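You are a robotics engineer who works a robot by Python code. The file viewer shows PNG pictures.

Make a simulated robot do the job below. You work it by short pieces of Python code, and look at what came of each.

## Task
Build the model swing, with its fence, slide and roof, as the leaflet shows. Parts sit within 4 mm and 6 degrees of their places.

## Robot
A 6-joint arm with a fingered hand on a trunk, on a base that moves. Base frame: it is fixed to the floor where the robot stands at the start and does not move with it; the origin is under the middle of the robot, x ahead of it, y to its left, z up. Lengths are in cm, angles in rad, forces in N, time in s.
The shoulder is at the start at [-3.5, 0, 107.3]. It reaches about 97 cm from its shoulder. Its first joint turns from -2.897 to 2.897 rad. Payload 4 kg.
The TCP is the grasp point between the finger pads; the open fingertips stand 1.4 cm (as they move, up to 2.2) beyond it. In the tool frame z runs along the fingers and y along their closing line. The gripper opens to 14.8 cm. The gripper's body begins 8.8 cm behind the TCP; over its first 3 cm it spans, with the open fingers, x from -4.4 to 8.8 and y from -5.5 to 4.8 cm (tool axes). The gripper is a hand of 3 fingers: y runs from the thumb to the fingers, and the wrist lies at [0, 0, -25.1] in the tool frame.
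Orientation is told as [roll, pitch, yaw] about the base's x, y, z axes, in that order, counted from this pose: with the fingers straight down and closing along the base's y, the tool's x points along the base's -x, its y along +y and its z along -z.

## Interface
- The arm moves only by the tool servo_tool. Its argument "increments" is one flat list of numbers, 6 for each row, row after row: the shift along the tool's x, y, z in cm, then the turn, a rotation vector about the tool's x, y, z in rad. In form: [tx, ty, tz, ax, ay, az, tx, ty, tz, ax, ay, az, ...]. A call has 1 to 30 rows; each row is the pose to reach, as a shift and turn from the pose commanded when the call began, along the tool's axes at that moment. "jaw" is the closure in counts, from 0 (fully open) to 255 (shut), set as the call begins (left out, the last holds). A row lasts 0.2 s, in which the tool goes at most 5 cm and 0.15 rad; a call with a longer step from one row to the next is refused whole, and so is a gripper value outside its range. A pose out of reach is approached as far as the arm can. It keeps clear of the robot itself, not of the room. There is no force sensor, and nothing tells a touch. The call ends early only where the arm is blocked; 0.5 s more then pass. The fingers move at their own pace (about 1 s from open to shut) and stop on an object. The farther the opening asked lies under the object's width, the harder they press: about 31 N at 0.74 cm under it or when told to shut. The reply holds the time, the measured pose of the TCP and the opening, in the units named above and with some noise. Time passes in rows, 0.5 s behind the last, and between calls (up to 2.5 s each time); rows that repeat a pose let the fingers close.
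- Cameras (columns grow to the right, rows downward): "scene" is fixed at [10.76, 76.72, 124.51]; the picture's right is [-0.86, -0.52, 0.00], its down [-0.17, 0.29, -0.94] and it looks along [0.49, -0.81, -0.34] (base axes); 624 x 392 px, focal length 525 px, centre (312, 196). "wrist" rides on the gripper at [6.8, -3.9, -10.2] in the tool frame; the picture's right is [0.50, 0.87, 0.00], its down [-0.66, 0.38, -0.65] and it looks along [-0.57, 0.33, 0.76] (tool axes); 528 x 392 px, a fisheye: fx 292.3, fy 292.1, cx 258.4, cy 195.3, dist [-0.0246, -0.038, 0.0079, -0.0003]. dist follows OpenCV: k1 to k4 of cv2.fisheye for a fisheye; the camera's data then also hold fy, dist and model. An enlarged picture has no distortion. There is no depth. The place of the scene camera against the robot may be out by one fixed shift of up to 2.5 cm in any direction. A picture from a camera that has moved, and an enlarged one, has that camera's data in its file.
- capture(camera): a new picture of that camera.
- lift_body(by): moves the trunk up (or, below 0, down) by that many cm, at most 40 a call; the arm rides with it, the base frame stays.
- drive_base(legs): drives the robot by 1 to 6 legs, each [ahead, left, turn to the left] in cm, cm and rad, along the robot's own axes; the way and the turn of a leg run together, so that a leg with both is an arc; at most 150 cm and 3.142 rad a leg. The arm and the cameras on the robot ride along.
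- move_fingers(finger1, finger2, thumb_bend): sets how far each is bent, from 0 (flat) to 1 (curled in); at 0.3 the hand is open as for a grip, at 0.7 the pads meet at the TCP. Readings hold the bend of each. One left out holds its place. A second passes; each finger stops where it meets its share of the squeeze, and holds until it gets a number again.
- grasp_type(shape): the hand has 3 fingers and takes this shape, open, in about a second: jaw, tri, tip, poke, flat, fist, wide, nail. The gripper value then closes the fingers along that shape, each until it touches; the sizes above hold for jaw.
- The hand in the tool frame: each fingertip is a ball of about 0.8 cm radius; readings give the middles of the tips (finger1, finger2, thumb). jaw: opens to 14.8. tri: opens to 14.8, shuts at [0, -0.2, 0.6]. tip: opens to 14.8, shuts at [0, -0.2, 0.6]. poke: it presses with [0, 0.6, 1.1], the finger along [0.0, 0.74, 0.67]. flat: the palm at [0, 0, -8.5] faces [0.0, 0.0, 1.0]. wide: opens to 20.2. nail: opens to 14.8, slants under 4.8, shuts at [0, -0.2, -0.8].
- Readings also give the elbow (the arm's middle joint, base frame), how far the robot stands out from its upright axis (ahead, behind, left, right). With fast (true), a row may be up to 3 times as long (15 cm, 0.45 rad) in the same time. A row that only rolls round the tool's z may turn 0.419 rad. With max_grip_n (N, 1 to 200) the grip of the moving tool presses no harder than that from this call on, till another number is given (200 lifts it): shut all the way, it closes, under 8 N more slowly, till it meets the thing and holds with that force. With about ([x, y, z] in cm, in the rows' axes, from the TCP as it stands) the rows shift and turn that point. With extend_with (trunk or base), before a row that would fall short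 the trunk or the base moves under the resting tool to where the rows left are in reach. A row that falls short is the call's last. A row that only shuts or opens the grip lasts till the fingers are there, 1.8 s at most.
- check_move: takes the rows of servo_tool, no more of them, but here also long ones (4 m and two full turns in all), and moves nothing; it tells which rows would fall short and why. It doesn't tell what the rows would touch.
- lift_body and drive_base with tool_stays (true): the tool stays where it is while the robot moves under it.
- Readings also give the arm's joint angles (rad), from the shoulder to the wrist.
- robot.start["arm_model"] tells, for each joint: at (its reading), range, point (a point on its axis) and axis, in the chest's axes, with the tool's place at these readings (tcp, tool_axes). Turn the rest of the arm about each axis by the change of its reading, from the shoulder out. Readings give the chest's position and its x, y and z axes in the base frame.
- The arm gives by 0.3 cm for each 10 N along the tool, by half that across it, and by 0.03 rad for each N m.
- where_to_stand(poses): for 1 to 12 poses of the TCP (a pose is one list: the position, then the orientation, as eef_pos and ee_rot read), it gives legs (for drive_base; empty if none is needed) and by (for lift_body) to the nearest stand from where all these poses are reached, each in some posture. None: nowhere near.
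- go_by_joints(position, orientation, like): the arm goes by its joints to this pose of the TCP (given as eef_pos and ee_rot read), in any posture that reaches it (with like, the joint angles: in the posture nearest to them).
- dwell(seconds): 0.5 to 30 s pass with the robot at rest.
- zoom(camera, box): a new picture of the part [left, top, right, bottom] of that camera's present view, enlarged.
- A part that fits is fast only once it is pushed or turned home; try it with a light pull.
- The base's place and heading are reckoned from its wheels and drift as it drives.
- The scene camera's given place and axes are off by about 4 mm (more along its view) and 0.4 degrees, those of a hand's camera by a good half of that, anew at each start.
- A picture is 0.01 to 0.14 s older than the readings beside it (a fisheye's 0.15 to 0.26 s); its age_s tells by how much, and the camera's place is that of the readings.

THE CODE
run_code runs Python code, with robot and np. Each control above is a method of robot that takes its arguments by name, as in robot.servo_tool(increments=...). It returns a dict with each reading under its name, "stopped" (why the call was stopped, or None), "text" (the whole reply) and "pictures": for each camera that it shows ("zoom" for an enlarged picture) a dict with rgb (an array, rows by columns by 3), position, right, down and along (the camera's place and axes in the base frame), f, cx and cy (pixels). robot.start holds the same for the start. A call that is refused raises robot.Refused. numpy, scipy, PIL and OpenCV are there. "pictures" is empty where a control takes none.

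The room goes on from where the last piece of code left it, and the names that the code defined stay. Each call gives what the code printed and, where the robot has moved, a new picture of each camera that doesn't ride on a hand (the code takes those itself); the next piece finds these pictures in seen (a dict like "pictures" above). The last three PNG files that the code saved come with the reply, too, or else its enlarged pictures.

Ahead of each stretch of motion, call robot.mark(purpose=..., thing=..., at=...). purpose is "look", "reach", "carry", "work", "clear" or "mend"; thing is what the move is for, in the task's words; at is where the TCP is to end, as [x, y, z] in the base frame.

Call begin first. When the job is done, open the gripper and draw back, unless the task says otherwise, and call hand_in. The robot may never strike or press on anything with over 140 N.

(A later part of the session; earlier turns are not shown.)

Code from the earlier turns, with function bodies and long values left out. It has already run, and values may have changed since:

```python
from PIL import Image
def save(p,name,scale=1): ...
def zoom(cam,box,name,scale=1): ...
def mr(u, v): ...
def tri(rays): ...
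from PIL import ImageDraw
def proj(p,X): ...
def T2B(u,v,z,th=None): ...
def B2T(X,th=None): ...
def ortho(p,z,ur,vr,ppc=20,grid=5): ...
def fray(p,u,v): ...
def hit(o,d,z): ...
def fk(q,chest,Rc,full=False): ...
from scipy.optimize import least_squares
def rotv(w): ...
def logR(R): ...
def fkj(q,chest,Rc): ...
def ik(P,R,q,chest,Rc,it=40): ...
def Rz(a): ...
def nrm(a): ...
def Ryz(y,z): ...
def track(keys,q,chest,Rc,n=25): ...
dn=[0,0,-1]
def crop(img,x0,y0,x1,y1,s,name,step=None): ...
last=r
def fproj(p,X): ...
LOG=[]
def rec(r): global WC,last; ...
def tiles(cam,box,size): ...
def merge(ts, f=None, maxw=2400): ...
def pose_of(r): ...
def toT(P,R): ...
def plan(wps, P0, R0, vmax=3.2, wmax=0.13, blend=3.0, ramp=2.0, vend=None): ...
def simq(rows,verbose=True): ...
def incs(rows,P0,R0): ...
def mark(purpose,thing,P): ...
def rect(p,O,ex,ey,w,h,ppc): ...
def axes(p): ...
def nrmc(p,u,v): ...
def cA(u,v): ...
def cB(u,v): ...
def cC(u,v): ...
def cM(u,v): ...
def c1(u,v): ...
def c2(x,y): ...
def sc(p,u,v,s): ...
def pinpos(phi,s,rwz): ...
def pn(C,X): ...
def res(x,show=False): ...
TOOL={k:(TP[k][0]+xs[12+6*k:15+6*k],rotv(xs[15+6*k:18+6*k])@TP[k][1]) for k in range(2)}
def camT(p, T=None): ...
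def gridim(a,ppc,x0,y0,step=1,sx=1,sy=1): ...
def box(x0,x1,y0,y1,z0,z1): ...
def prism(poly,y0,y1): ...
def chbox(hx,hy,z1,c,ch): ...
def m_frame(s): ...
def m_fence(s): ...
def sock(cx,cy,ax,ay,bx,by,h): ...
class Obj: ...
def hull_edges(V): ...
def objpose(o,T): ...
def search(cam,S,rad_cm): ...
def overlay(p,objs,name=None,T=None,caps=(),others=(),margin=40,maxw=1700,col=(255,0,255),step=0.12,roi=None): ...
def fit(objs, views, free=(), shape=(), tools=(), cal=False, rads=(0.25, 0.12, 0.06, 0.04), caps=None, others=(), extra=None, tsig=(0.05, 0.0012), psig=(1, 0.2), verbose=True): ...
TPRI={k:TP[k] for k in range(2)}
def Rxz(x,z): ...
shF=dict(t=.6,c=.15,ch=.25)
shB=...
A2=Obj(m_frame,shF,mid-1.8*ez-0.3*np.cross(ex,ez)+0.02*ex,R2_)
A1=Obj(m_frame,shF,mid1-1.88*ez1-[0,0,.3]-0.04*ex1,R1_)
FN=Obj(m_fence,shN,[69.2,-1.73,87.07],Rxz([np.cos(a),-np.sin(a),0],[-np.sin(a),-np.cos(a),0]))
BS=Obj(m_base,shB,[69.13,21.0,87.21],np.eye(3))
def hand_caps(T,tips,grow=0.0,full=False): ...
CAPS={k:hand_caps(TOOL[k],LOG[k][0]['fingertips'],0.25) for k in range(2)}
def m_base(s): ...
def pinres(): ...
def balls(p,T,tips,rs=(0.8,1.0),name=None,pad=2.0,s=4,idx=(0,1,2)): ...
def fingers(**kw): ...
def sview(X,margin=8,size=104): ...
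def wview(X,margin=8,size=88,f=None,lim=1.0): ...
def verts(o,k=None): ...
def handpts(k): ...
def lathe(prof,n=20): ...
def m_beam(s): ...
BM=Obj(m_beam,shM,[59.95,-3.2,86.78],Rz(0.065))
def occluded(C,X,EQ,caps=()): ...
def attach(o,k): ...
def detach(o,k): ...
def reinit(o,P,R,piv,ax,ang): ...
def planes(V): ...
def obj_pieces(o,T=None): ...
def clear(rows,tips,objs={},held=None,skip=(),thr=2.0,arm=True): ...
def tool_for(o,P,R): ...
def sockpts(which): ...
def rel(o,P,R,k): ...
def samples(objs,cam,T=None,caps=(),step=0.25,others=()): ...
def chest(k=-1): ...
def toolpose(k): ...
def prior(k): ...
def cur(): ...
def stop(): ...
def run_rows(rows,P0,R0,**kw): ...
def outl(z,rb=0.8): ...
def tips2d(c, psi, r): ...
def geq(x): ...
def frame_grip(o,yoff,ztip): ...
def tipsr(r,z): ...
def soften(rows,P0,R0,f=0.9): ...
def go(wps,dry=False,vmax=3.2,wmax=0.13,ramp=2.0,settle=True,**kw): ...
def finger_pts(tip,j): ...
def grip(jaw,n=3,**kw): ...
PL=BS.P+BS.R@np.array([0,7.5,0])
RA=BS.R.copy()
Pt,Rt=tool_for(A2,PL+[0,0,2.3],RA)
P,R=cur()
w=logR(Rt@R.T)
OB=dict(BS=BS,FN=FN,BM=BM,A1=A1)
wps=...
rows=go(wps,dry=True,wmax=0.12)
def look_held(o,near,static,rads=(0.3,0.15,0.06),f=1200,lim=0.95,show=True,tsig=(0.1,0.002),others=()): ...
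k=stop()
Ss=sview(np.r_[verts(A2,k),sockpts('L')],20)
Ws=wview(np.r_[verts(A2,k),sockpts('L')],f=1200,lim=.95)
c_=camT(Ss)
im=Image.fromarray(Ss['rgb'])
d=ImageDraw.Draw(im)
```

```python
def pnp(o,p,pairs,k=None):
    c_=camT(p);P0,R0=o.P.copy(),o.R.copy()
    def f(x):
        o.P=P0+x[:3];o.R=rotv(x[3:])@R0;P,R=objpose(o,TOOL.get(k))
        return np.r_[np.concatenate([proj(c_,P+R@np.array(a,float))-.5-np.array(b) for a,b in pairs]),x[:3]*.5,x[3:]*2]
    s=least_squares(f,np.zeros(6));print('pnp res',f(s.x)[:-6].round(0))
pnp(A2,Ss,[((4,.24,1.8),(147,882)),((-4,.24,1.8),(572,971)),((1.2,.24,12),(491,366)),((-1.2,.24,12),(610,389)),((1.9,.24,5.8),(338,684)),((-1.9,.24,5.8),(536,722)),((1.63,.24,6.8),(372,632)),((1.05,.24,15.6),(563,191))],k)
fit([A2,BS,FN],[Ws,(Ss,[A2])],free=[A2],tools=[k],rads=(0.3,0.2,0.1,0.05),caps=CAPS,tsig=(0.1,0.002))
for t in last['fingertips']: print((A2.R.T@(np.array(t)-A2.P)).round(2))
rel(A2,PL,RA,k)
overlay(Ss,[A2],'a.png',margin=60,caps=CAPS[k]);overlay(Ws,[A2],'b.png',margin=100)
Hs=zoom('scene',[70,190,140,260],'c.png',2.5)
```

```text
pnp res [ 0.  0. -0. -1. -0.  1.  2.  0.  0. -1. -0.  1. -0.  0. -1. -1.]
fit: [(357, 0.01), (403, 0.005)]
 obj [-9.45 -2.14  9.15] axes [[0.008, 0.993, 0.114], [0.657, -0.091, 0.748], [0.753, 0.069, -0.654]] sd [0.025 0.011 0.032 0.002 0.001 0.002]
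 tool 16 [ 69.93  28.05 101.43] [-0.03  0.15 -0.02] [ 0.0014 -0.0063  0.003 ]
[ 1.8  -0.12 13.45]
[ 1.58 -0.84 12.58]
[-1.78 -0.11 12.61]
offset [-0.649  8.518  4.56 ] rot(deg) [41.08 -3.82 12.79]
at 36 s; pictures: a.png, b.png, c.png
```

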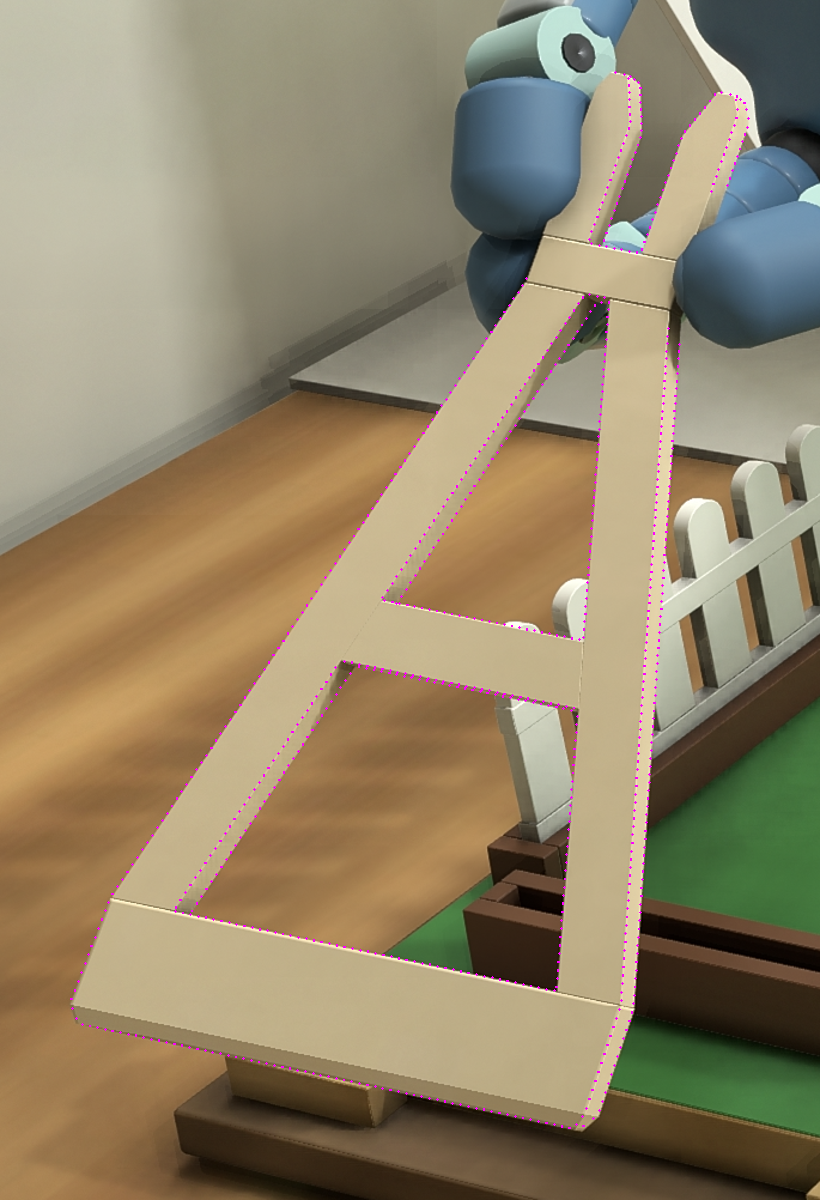

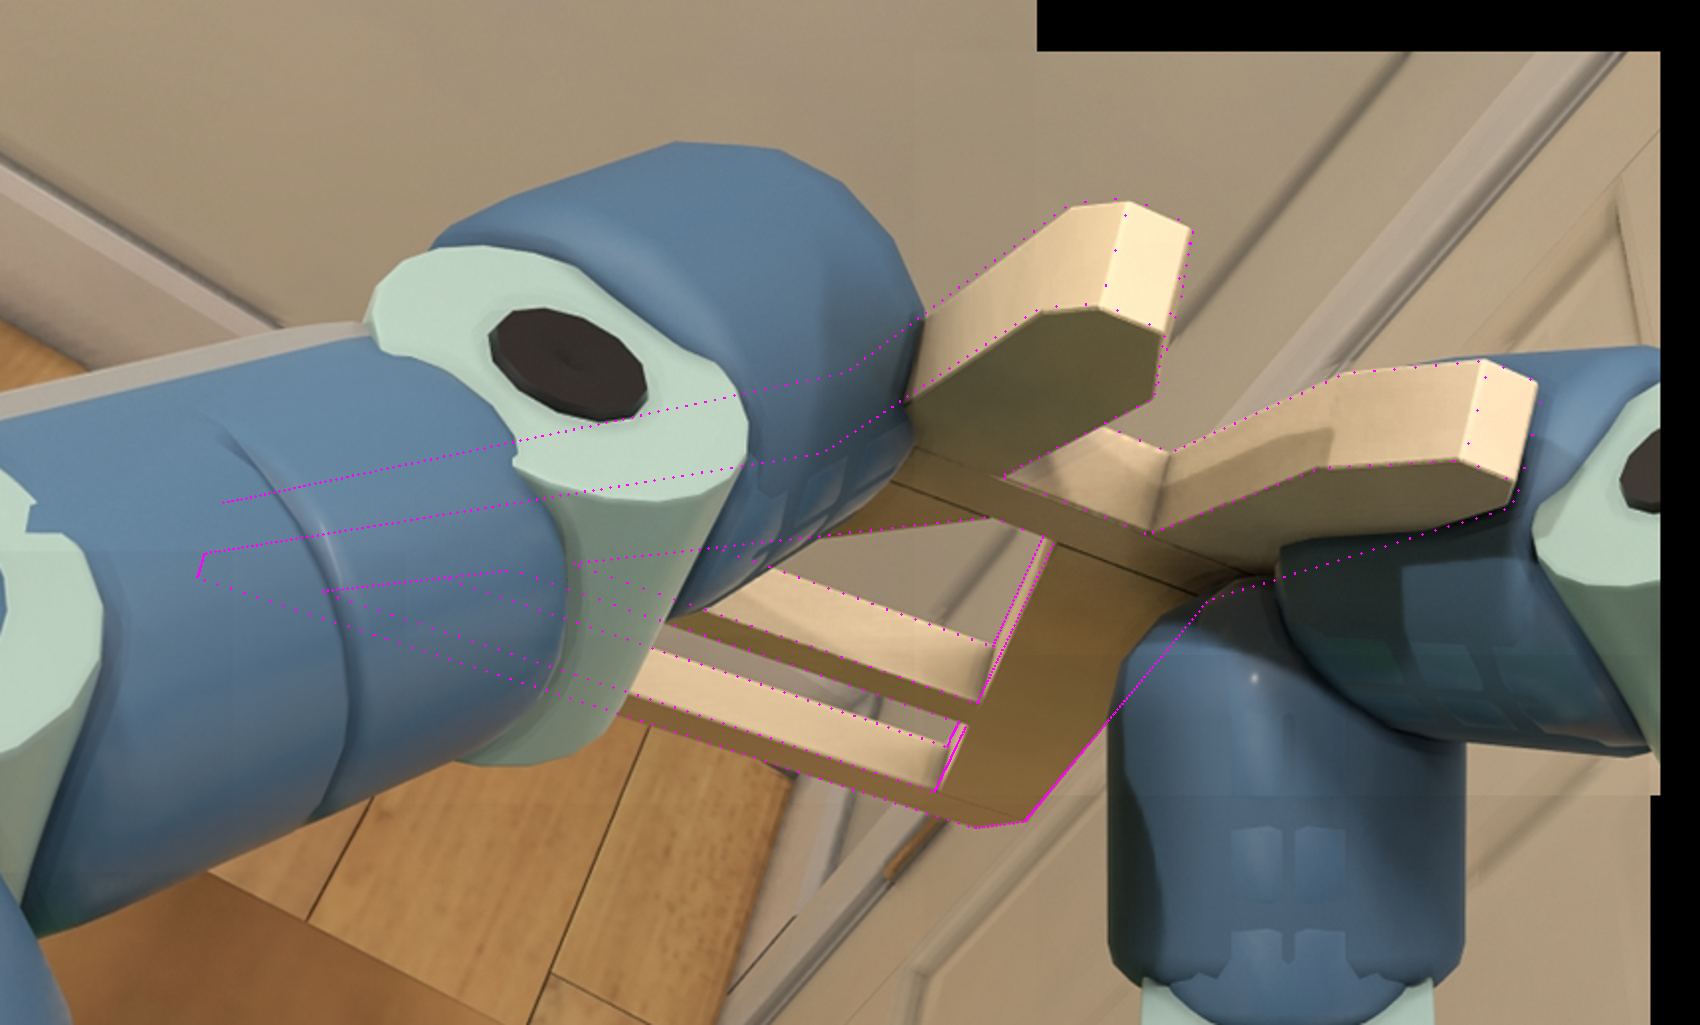

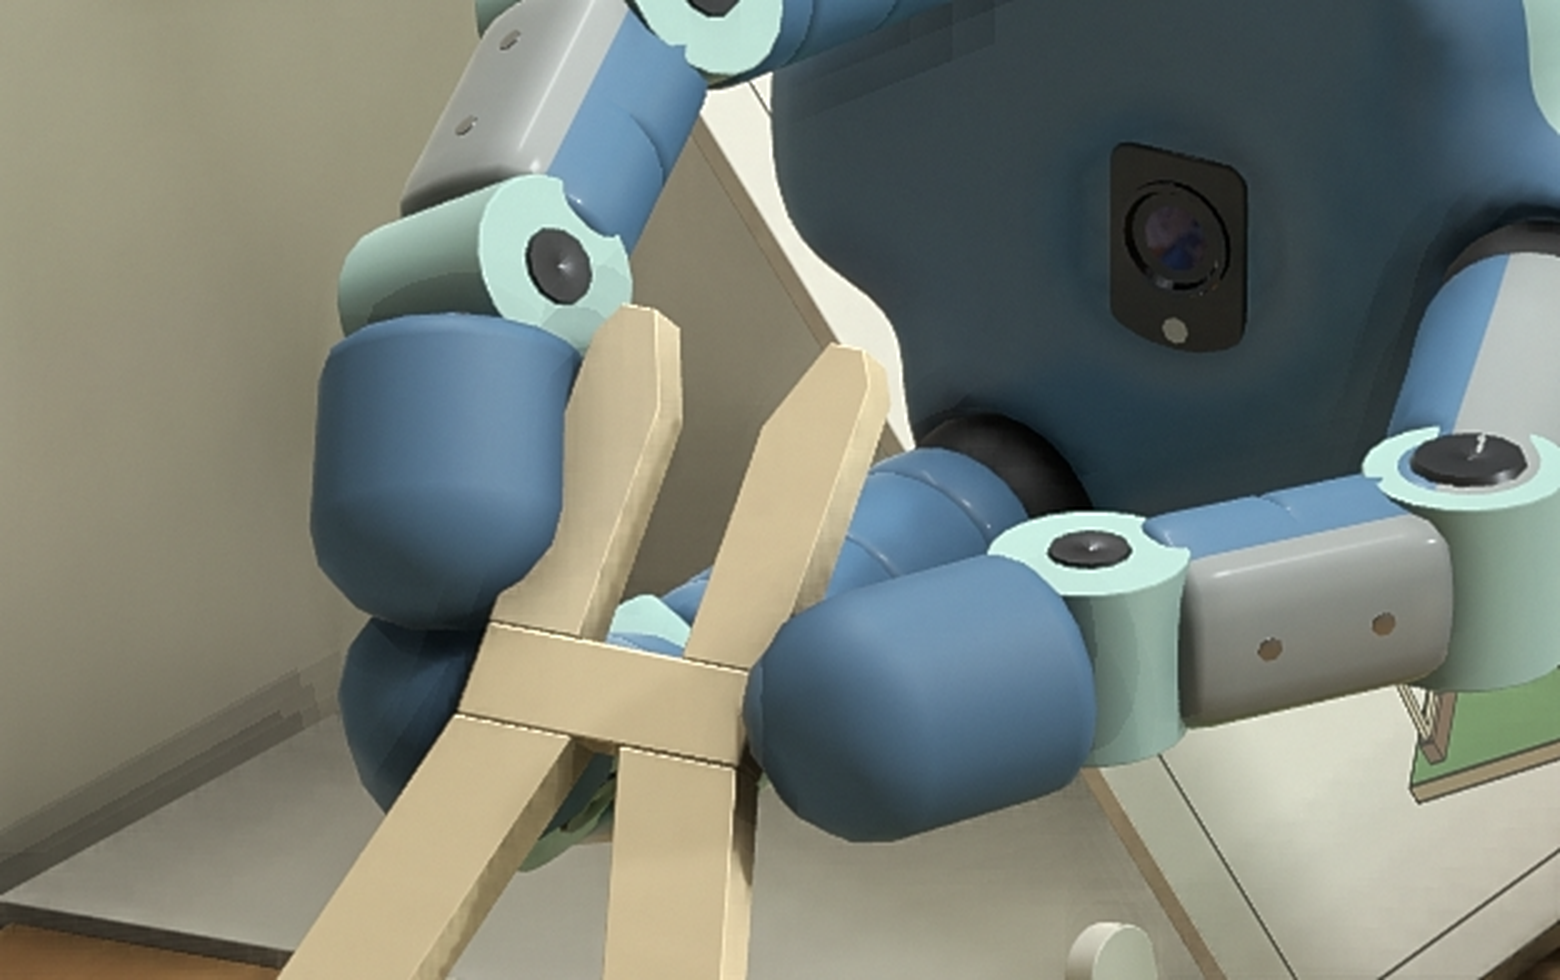

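```python
TOOL[k]=(0.5*(TOOL[k][0]+TPRI[k][0]),TPRI[k][1])
Pt,Rt=tool_for(A2,PL+[0,0,2.6],RA);print(Pt,Rt.T.round(2))
P,R=cur();w=logR(Rt@R.T)
wps=[(Pt+[0,0,0.8],rotv(.9*w)@R,1.0),(Pt,Rt,0.6)]
rows=go(wps,dry=True,wmax=0.09);clear(rows,last['fingertips'],OB,A2,thr=2.5)
mark('carry','frame',Pt-[0,0,2.6])
r=go(wps,wmax=0.09);print(last['fingertips'])
k,Ws,Ss=look_held(A2,np.r_[sockpts('L'),verts(FN)],[BS,FN],rads=(0.5,0.3,0.15,0.06))
rel(A2,PL,RA,k)
```

```text
[ 70.21335455  27.82681295 103.12084747] [[ 0.    0.66  0.75]
 [ 0.99 -0.09  0.07]
 [ 0.11  0.75 -0.65]]
rows 12 ikerr 0.00 margins [2.58 1.15 1.19 1.25 0.52 2.14] max dq [0.02 0.06 0.03 0.1  0.08 0.11] qend [-0.28  0.57  0.    1.33  0.96  0.93 -0.22]
clearance: {('BS', 'held'): (1.2, 11, 'held'), ('FN', 'held'): (1.78, 11, 'held')}
rows 12 ikerr 0.00 margins [2.58 1.15 1.19 1.25 0.52 2.14] max dq [0.02 0.06 0.03 0.1  0.08 0.11] qend [-0.28  0.57  0.    1.33  0.96  0.93 -0.22]
t 38.2 at [ 70.16  27.67 103.21] err [-0.06 -0.15  0.09] [-0.002 -0.002  0.001] w 2.26 bend [0.7, 0.71, 0.59] chest z 107.79
[[0.62, 0.58, 0.47], [-0.51, 0.37, 0.47], [-0.03, -3.03, 0.62]]
fit: [(706, 0.011), (423, 0.006)]
 obj [-9.42 -2.15  9.28] axes [[0.009, 0.993, 0.115], [0.664, -0.092, 0.742], [0.748, 0.07, -0.66]] sd [0.013 0.008 0.014 0.001 0.001 0.001]
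 tool 17 [ 70.17  27.84 103.24] [0.02 0.17 0.03] [ 0.004  -0.0035  0.0005]
offset [0.035 0.157 2.648] rot(deg) [ 0.58 -0.31  0.19]
at 38 s; pictures: scene, b.png, a.png
```

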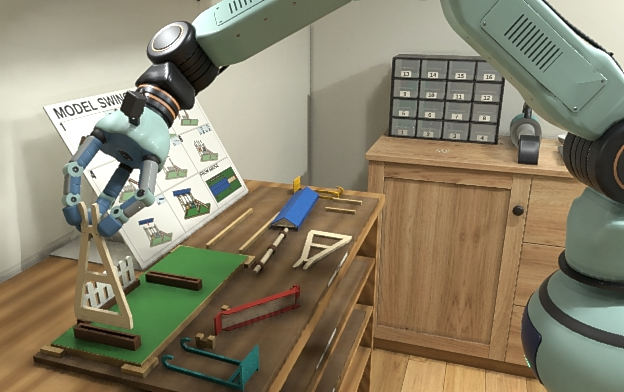

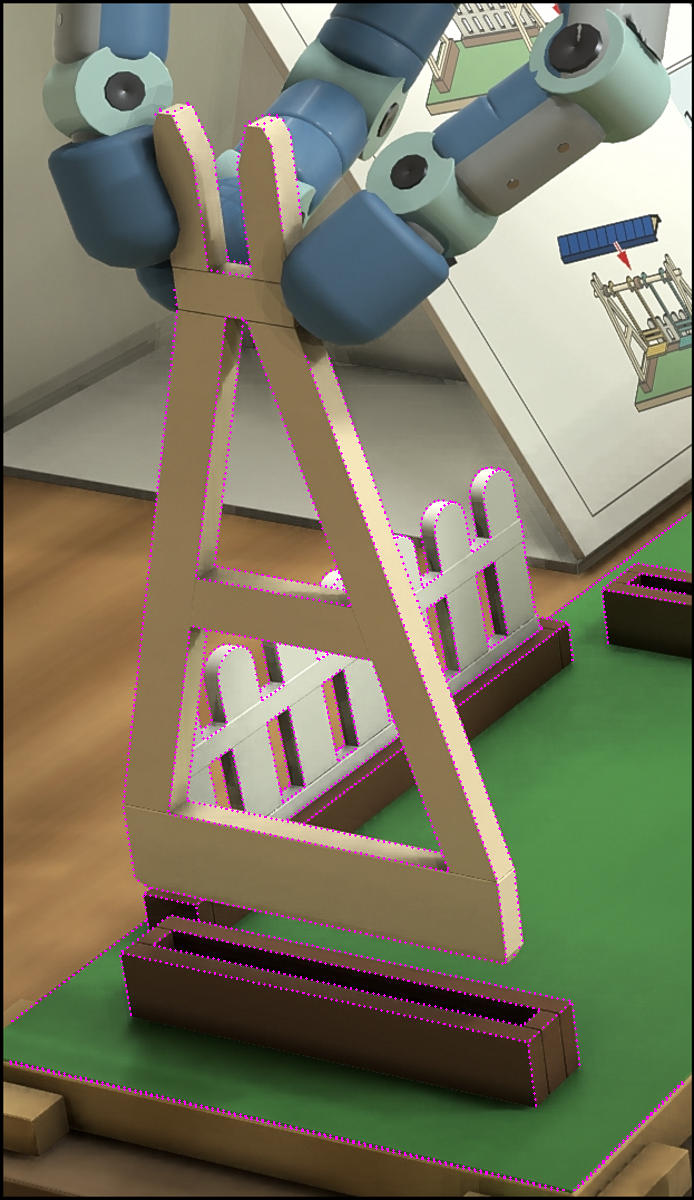

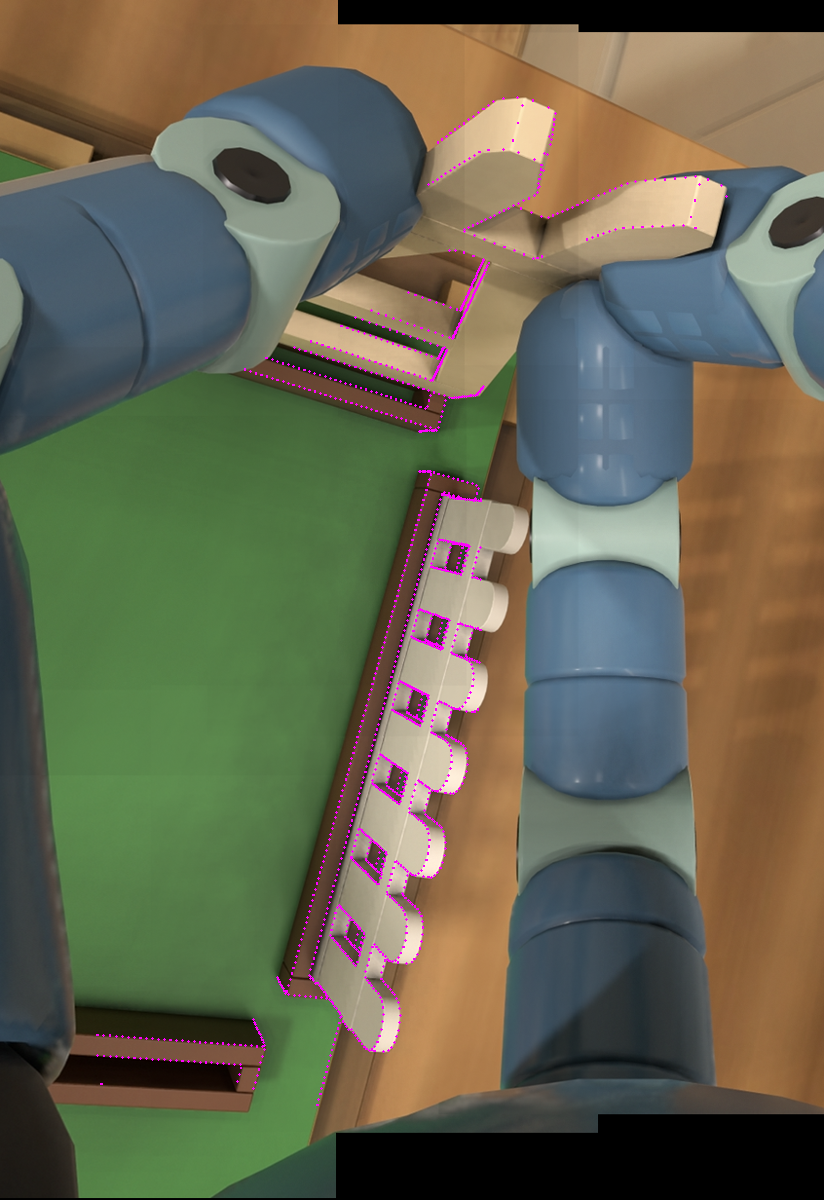

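```python
Pt,Rt=tool_for(A2,PL+[0,0,1.7],RA)
r=go([(Pt,Rt,0.35)],ramp=1)
k,Ws,Ss=look_held(A2,np.r_[sockpts('L'),verts(FN)],[BS,FN],rads=(0.15,0.08,0.05))
rel(A2,PL,RA,k)
```

```text
rows 5 ikerr 0.00 margins [2.58 1.48 1.23 1.89 1.08 2.77] max dq [0.   0.   0.01 0.01 0.01 0.01] qend [-0.28  0.58  0.    1.33  0.96  0.91 -0.23]
t 39.3 at [ 70.22  27.61 102.26] err [ 0.01 -0.21 -0.04] [0.003 0.006 0.004] w 2.26 bend [0.7, 0.71, 0.59] chest z 107.79
fit: [(588, 0.012), (414, 0.006)]
 obj [-9.4  -2.07  9.28] axes [[0.014, 0.994, 0.111], [0.665, -0.092, 0.741], [0.747, 0.064, -0.662]] sd [0.016 0.008 0.017 0.001 0.001 0.001]
 tool 18 [ 70.25  27.72 102.2 ] [ 0.04  0.11 -0.06] [-0.0004  0.0019  0.0013]
offset [ 0.018 -0.061  1.634] rot(deg) [0.26 0.09 0.34]
at 39 s; pictures: scene, b.png, a.png
```

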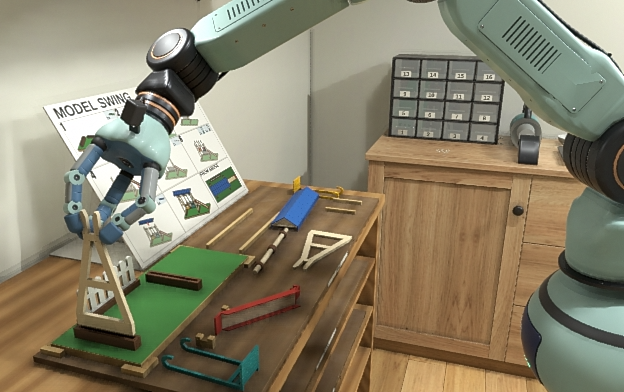

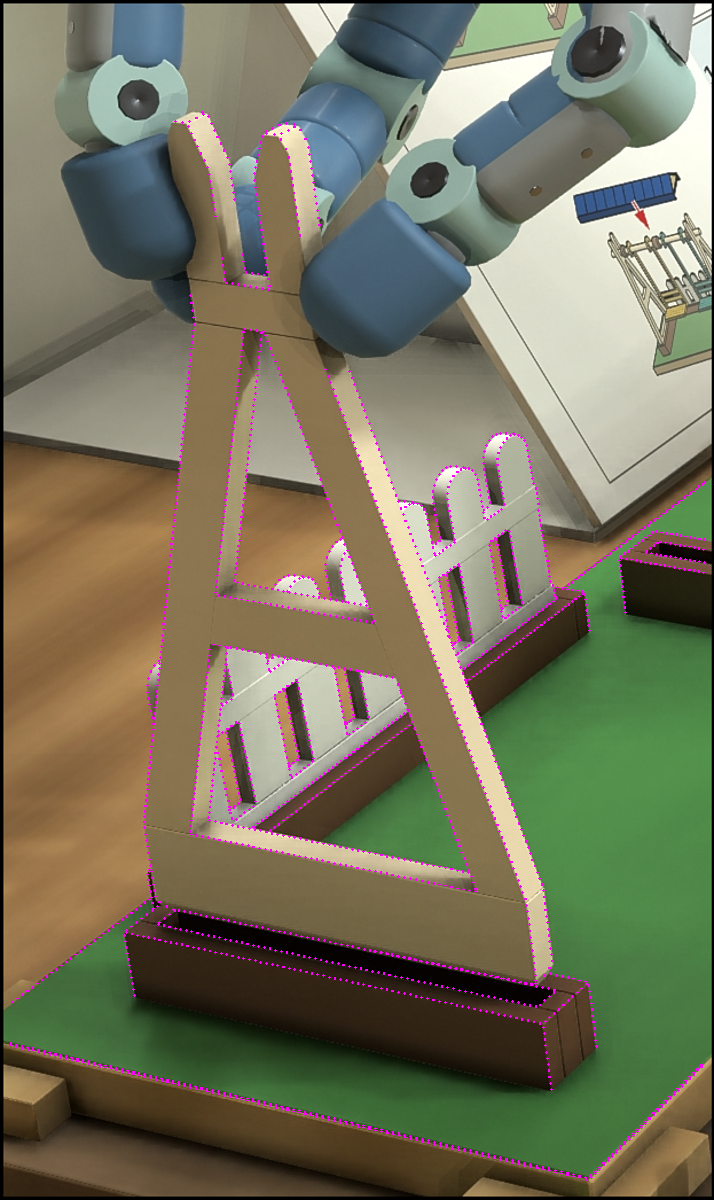

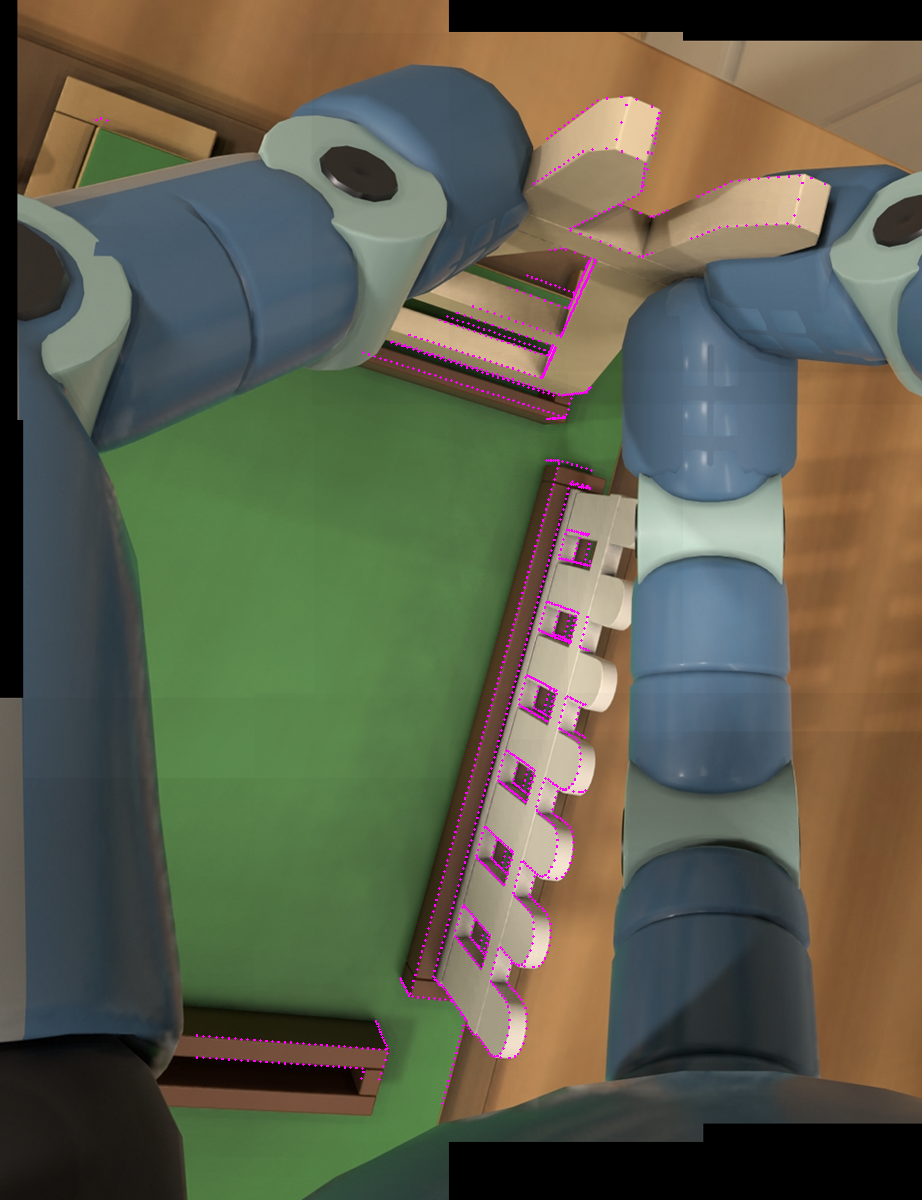

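```python
Tj=TOOL[k]
fit([A2,BS,FN],[(Ws,[A2])],free=[A2],rads=(0.15,0.08,0.05),caps=CAPS)
fit([A2,BS,FN],[(Ws,[BS,FN])],tools=[k],rads=(0.3,0.2,0.1,0.05),caps=CAPS,tsig=(0.2,0.004));rel(A2,PL,RA,k)
overlay(Ws,[A2,BS,FN],'a.png',caps=CAPS[k],margin=100)
Tw=TOOL[k]
tmp=Obj(m_frame,shF,*objpose(A2,Tj))
fit([tmp],[Ss],free=[tmp],rads=(0.15,0.08,0.05),caps=CAPS);rel(tmp,PL,RA,k)
fit([BS],[Ss],rads=(0.05,),caps=CAPS,others=[tmp,FN],free=[Obj(m_base,shB,BS.P,BS.R)])
```

```text
fit: [(176, 0.006)]
 obj [-9.47 -2.06  9.35] axes [[0.015, 0.993, 0.114], [0.663, -0.095, 0.742], [0.748, 0.065, -0.66]] sd [0.06  0.023 0.074 0.003 0.002 0.003]
fit: [(475, 0.009)]
 tool 18 [ 70.2   27.82 102.42] [-0.01  0.21  0.16] [-0.0007  0.0035 -0.0006]
offset [-0.034  0.043  1.763] rot(deg) [0.1  0.26 0.37]
fit: [(426, 0.006)]
 obj [69.05 28.65 88.95] axes [[1.0, 0.006, 0.004], [-0.006, 1.0, 0.002], [-0.004, -0.002, 1.0]] sd [0.051 0.053 0.043 0.002 0.002 0.002]
offset [-0.037 -0.002  1.684] rot(deg) [ 0.1  -0.06  0.23]
fit: [(373, 0.01)]
 obj [69.1  21.15 87.27] axes [[1.0, 0.002, 0.003], [-0.002, 1.0, -0.0], [-0.003, 0.0, 1.0]] sd [1.  1.  1.  0.2 0.2 0.2]
at 39 s; pictures: a.png
```

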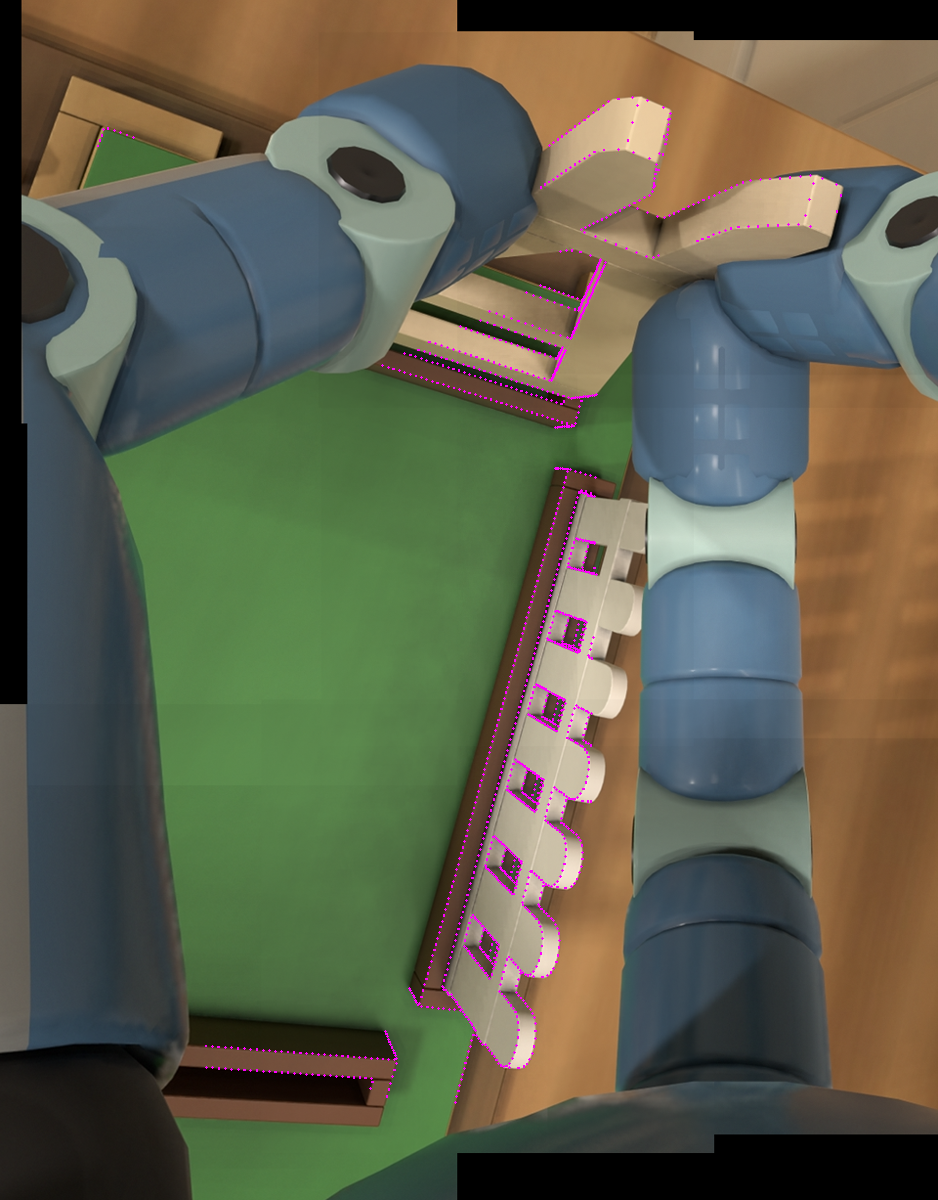

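```python
CV=[]  # settled views kept for calibration
P,R=cur()
r=go([(P+[0.03,-0.02,-0.2],R,0.25),(P+[0.03,-0.02,-1.68],R,0.4)],ramp=1.0)
print(last['fingertips'])
def bias(k,j):
    # carry the vision-minus-reading offset from stop j to stop k
    stop();TOOL[k]=(TPRI[k][0]+TOOL[j][0]-TPRI[j][0],TOOL[j][1]@TPRI[j][1].T@TPRI[k][1])
bias(len(LOG)-1,len(LOG)-2)
k,Ws,Ss=look_held(A2,np.r_[sockpts('L'),verts(FN)],[BS,FN],rads=(0.25,0.15,0.08,0.05),tsig=(0.2,0.004))
rel(A2,PL,RA,k)
```

```text
rows 7 ikerr 0.00 margins [2.58 1.45 1.23 1.88 1.08 2.74] max dq [0.   0.   0.   0.   0.   0.01] qend [-0.28  0.61  0.    1.34  0.98  0.91 -0.26]
t 40.9 at [ 70.3   27.7  100.65] err [ 0.07 -0.1  -0.09] [ 0.001 -0.003 -0.   ] w 2.26 bend [0.7, 0.71, 0.59] chest z 107.79
[[0.62, 0.58, 0.47], [-0.51, 0.37, 0.47], [-0.03, -3.03, 0.62]]
fit: [(541, 0.009), (364, 0.005)]
 obj [-9.45 -2.1   9.4 ] axes [[0.01, 0.993, 0.113], [0.666, -0.092, 0.741], [0.746, 0.068, -0.662]] sd [0.015 0.008 0.016 0.001 0.001 0.001]
 tool 19 [ 70.27  27.74 100.72] [-0.03  0.04  0.07] [-0.0028  0.0001 -0.0007]
offset [ 0.045 -0.009  0.04 ] rot(deg) [0.19 0.22 0.14]
at 41 s; pictures: scene, b.png, a.png
```

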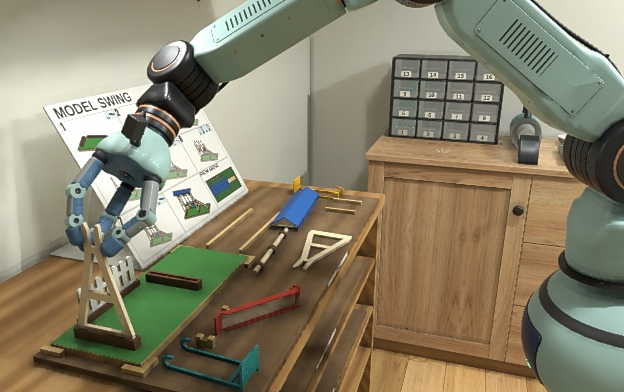

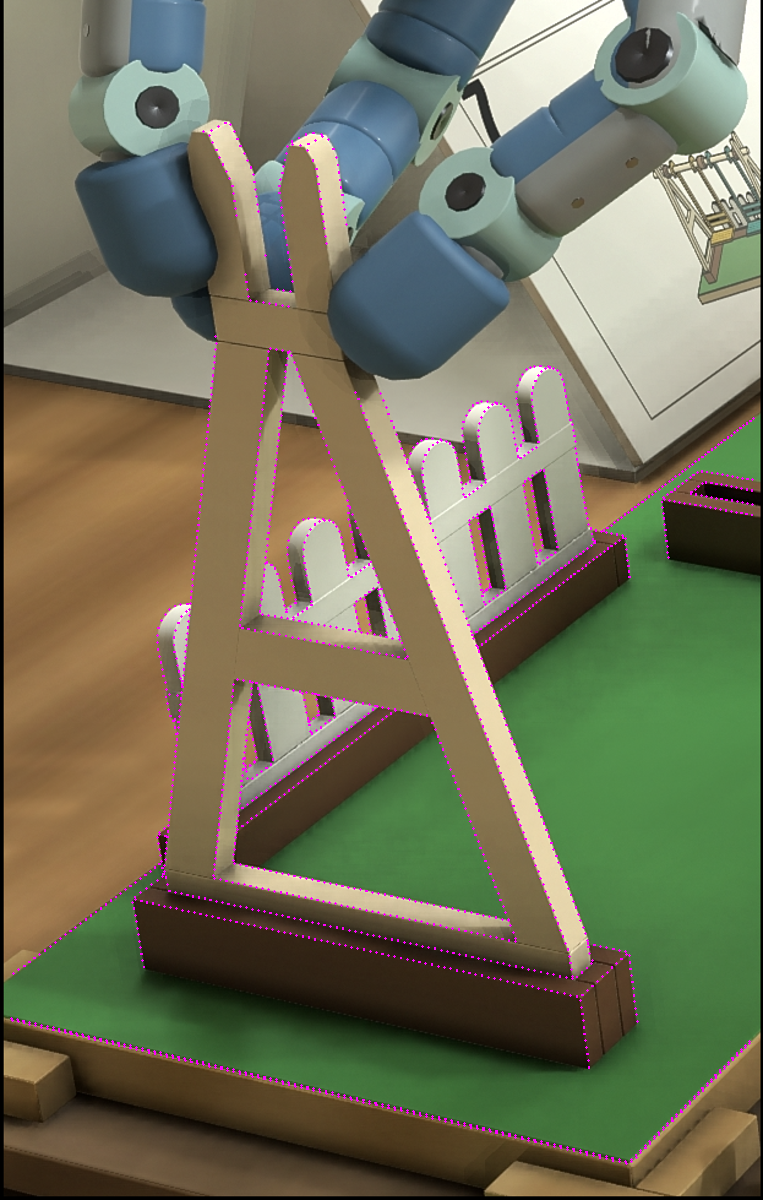

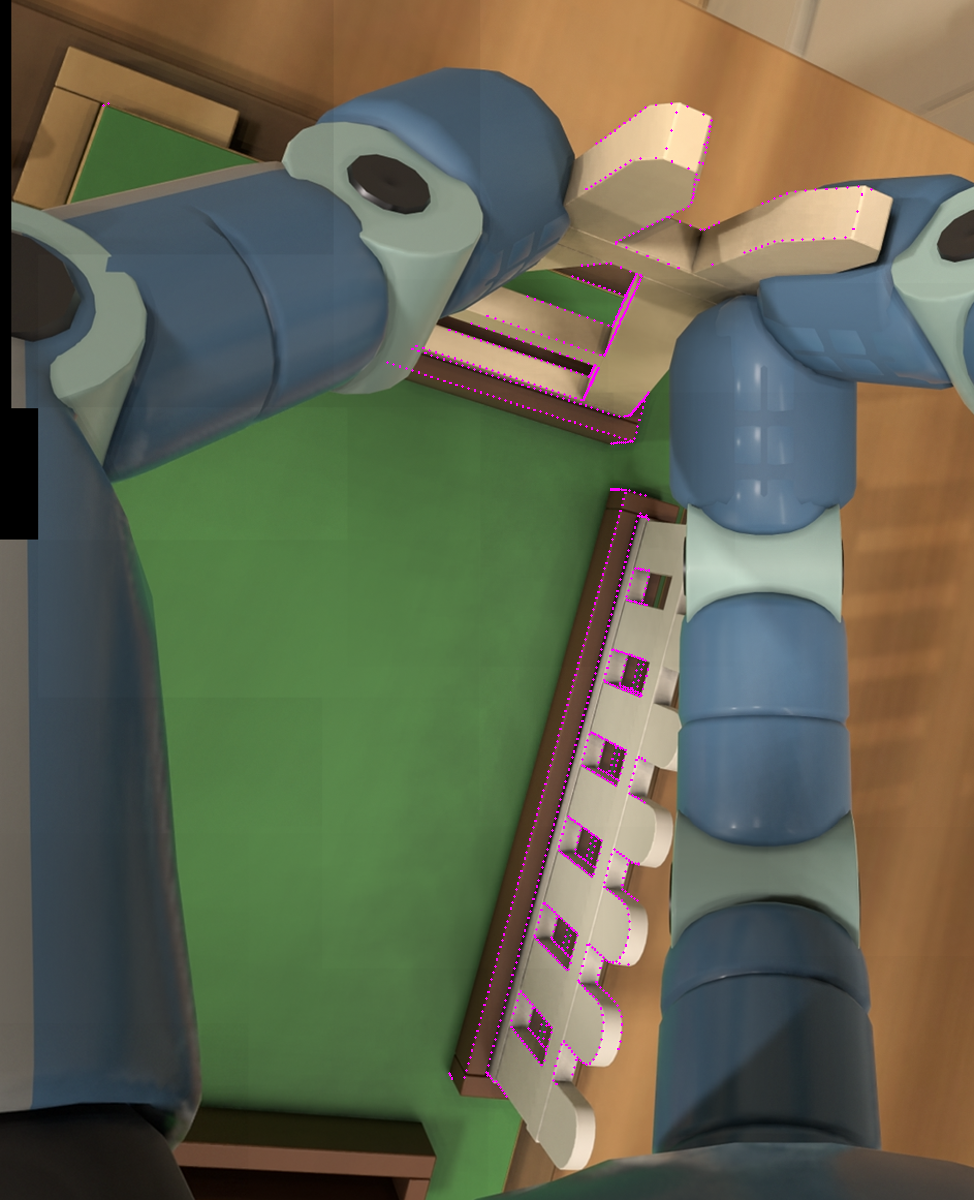

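```python
CV.append((k,Ws,[BS,FN]))
detach(A2,k)
P,R=cur()
mark('clear','frame',P-R[:,2]*5)
r=fingers(finger1=0.6,finger2=0.6,thumb_bend=0.53)
k=stop();TOOL[k]=TOOL[k-1];k=stop()
Ws=wview(np.r_[verts(A2),sockpts('L'),verts(FN)],f=1200,lim=.95);Ss=sview(np.r_[verts(A2),sockpts('L')],10)
fit([A2,BS,FN],[Ws,(Ss,[A2])],free=[A2],tools=[k],rads=(0.3,0.15,0.08,0.05),caps=CAPS,tsig=(0.2,0.004))
rel(A2,PL,RA,k)
for t in last['fingertips']: print((A2.R.T@(TOOL[k][0]+TOOL[k][1]@np.array(t)-A2.P)).round(2))
overlay(Ss,[A2],'b.png',caps=CAPS[k],margin=100)
```

```text
None [0.64, 0.66, 0.53] [[1.67, 1.07, 0.43], [-1.43, 0.8, 0.38], [0.0, -3.98, 0.64]] 3.71 fingers
fit: [(614, 0.01), (402, 0.005)]
 obj [69.11 28.65 87.31] axes [[1.0, -0.0, 0.006], [0.0, 1.0, 0.0], [-0.006, -0.0, 1.0]] sd [0.006 0.006 0.007 0.001 0.001 0.001]
 tool 20 [ 70.29  27.73 100.7 ] [-0.01  0.04  0.05] [0.0009 0.0012 0.0007]
offset [0.02  0.005 0.037] rot(deg) [ 0.01 -0.18 -0.13]
[ 2.39  0.41 14.42]
[ 2.08 -1.65 12.11]
[-2.63 -0.11 12.73]
at 42 s; pictures: scene, b.png
```

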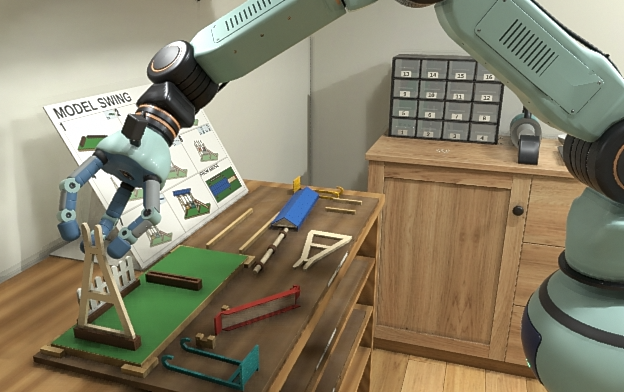

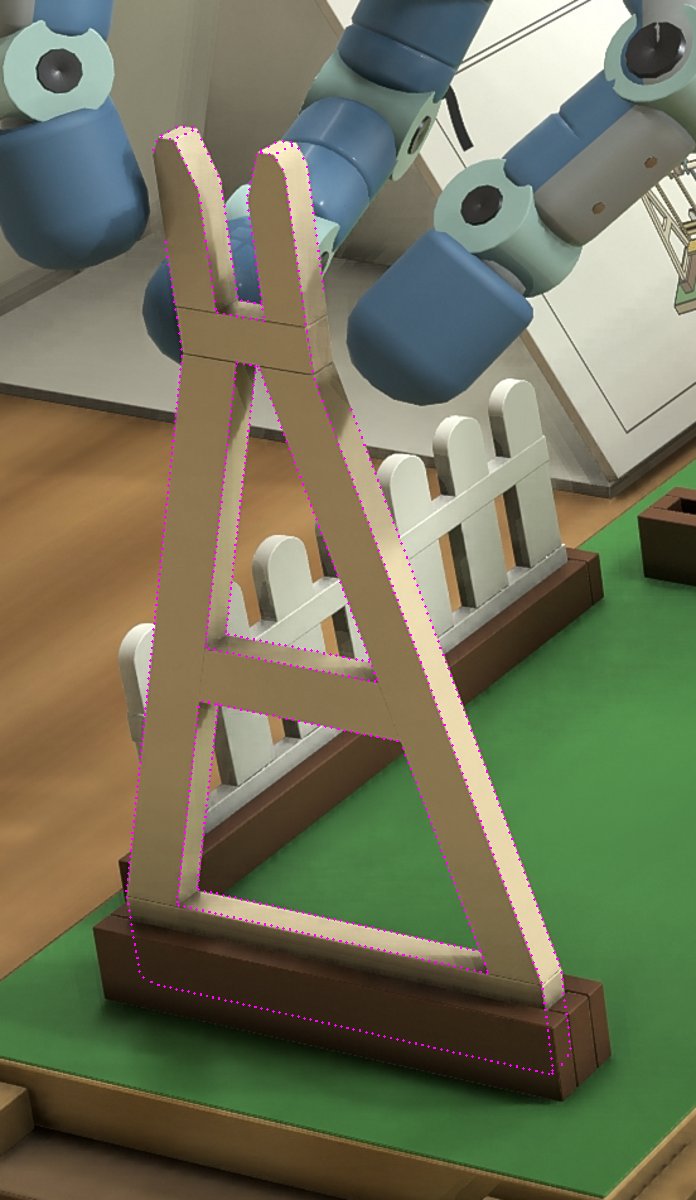

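```python
CV.append((k,Ws,[BS,FN,A2]))
zf=nrm(A1.R[:,2]*[1,1,0]);Rg=Ryz(zf,dn)
Pg=A1.P+8.09*zf;Pg[2]=86.08+0.8+0.58
Pa=Pg+[0,0,3.0]
P,R=cur();w=logR(Rg@R.T)
wps=[(P+np.array([0,-.74,.66])*3.5,R,1.6),(P+[-7,-14,1],rotv(.45*w)@R),(Pa+[0,1,3],Rg),(Pa,Rg,1.2)]
rows=go(wps,dry=True,wmax=0.14)
OB=dict(BS=BS,FN=FN,BM=BM,A1=A1,A2=A2)
clear(rows[1:],tipsr(3.9,.58),OB,thr=3)
mark('reach','frame',Pg)
r=go(wps,wmax=0.14,jaw=147,max_grip_n=7)
print(last['fingertips'])
k=stop()
Ws=wview(np.r_[verts(A1),verts(BM)[::9],verts(BS)[:8],verts(A2)],f=1200,lim=1.0)
fit([A1,BS,BM,A2],[Ws],tools=[k],rads=(0.3,0.2,0.1,0.05),caps=CAPS,tsig=(0.15,0.003))
overlay(Ws,[A1,BS,BM,A2],'a.png',caps=CAPS[k]);save(WC,'b.png',2)
```

```text
rows 21 ikerr 0.00 margins [2.58 1.45 0.54 1.88 0.82 1.52] max dq [0.02 0.04 0.09 0.08 0.08 0.11] qend [-0.02  0.26  0.    2.02 -0.01  0.69 -1.48]
clearance: {('A2', 'hand'): (0.56, 0, 'f2.2'), ('A1', 'hand'): (2.52, 19, 'f1.2')}
rows 21 ikerr 0.00 margins [2.58 1.45 0.54 1.88 0.82 1.52] max dq [0.02 0.04 0.09 0.08 0.08 0.11] qend [-0.02  0.26  0.    2.02 -0.01  0.69 -1.48]
t 46.6 at [53.15 -6.11 90.52] err [-0.04 -0.03  0.06] [-0.006  0.002 -0.005] w 6.27 bend [0.53, 0.53, 0.53] chest z 107.79
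[[3.43, 2.02, 0.61], [-3.38, 1.91, 0.55], [0.0, -3.98, 0.64]]
fit: [(580, 0.006)]
 tool 21 [53.14 -6.02 90.63] [-0.01  0.1   0.11] [ 0.0053  0.0058 -0.0012]
at 47 s; pictures: scene, a.png, b.png
```

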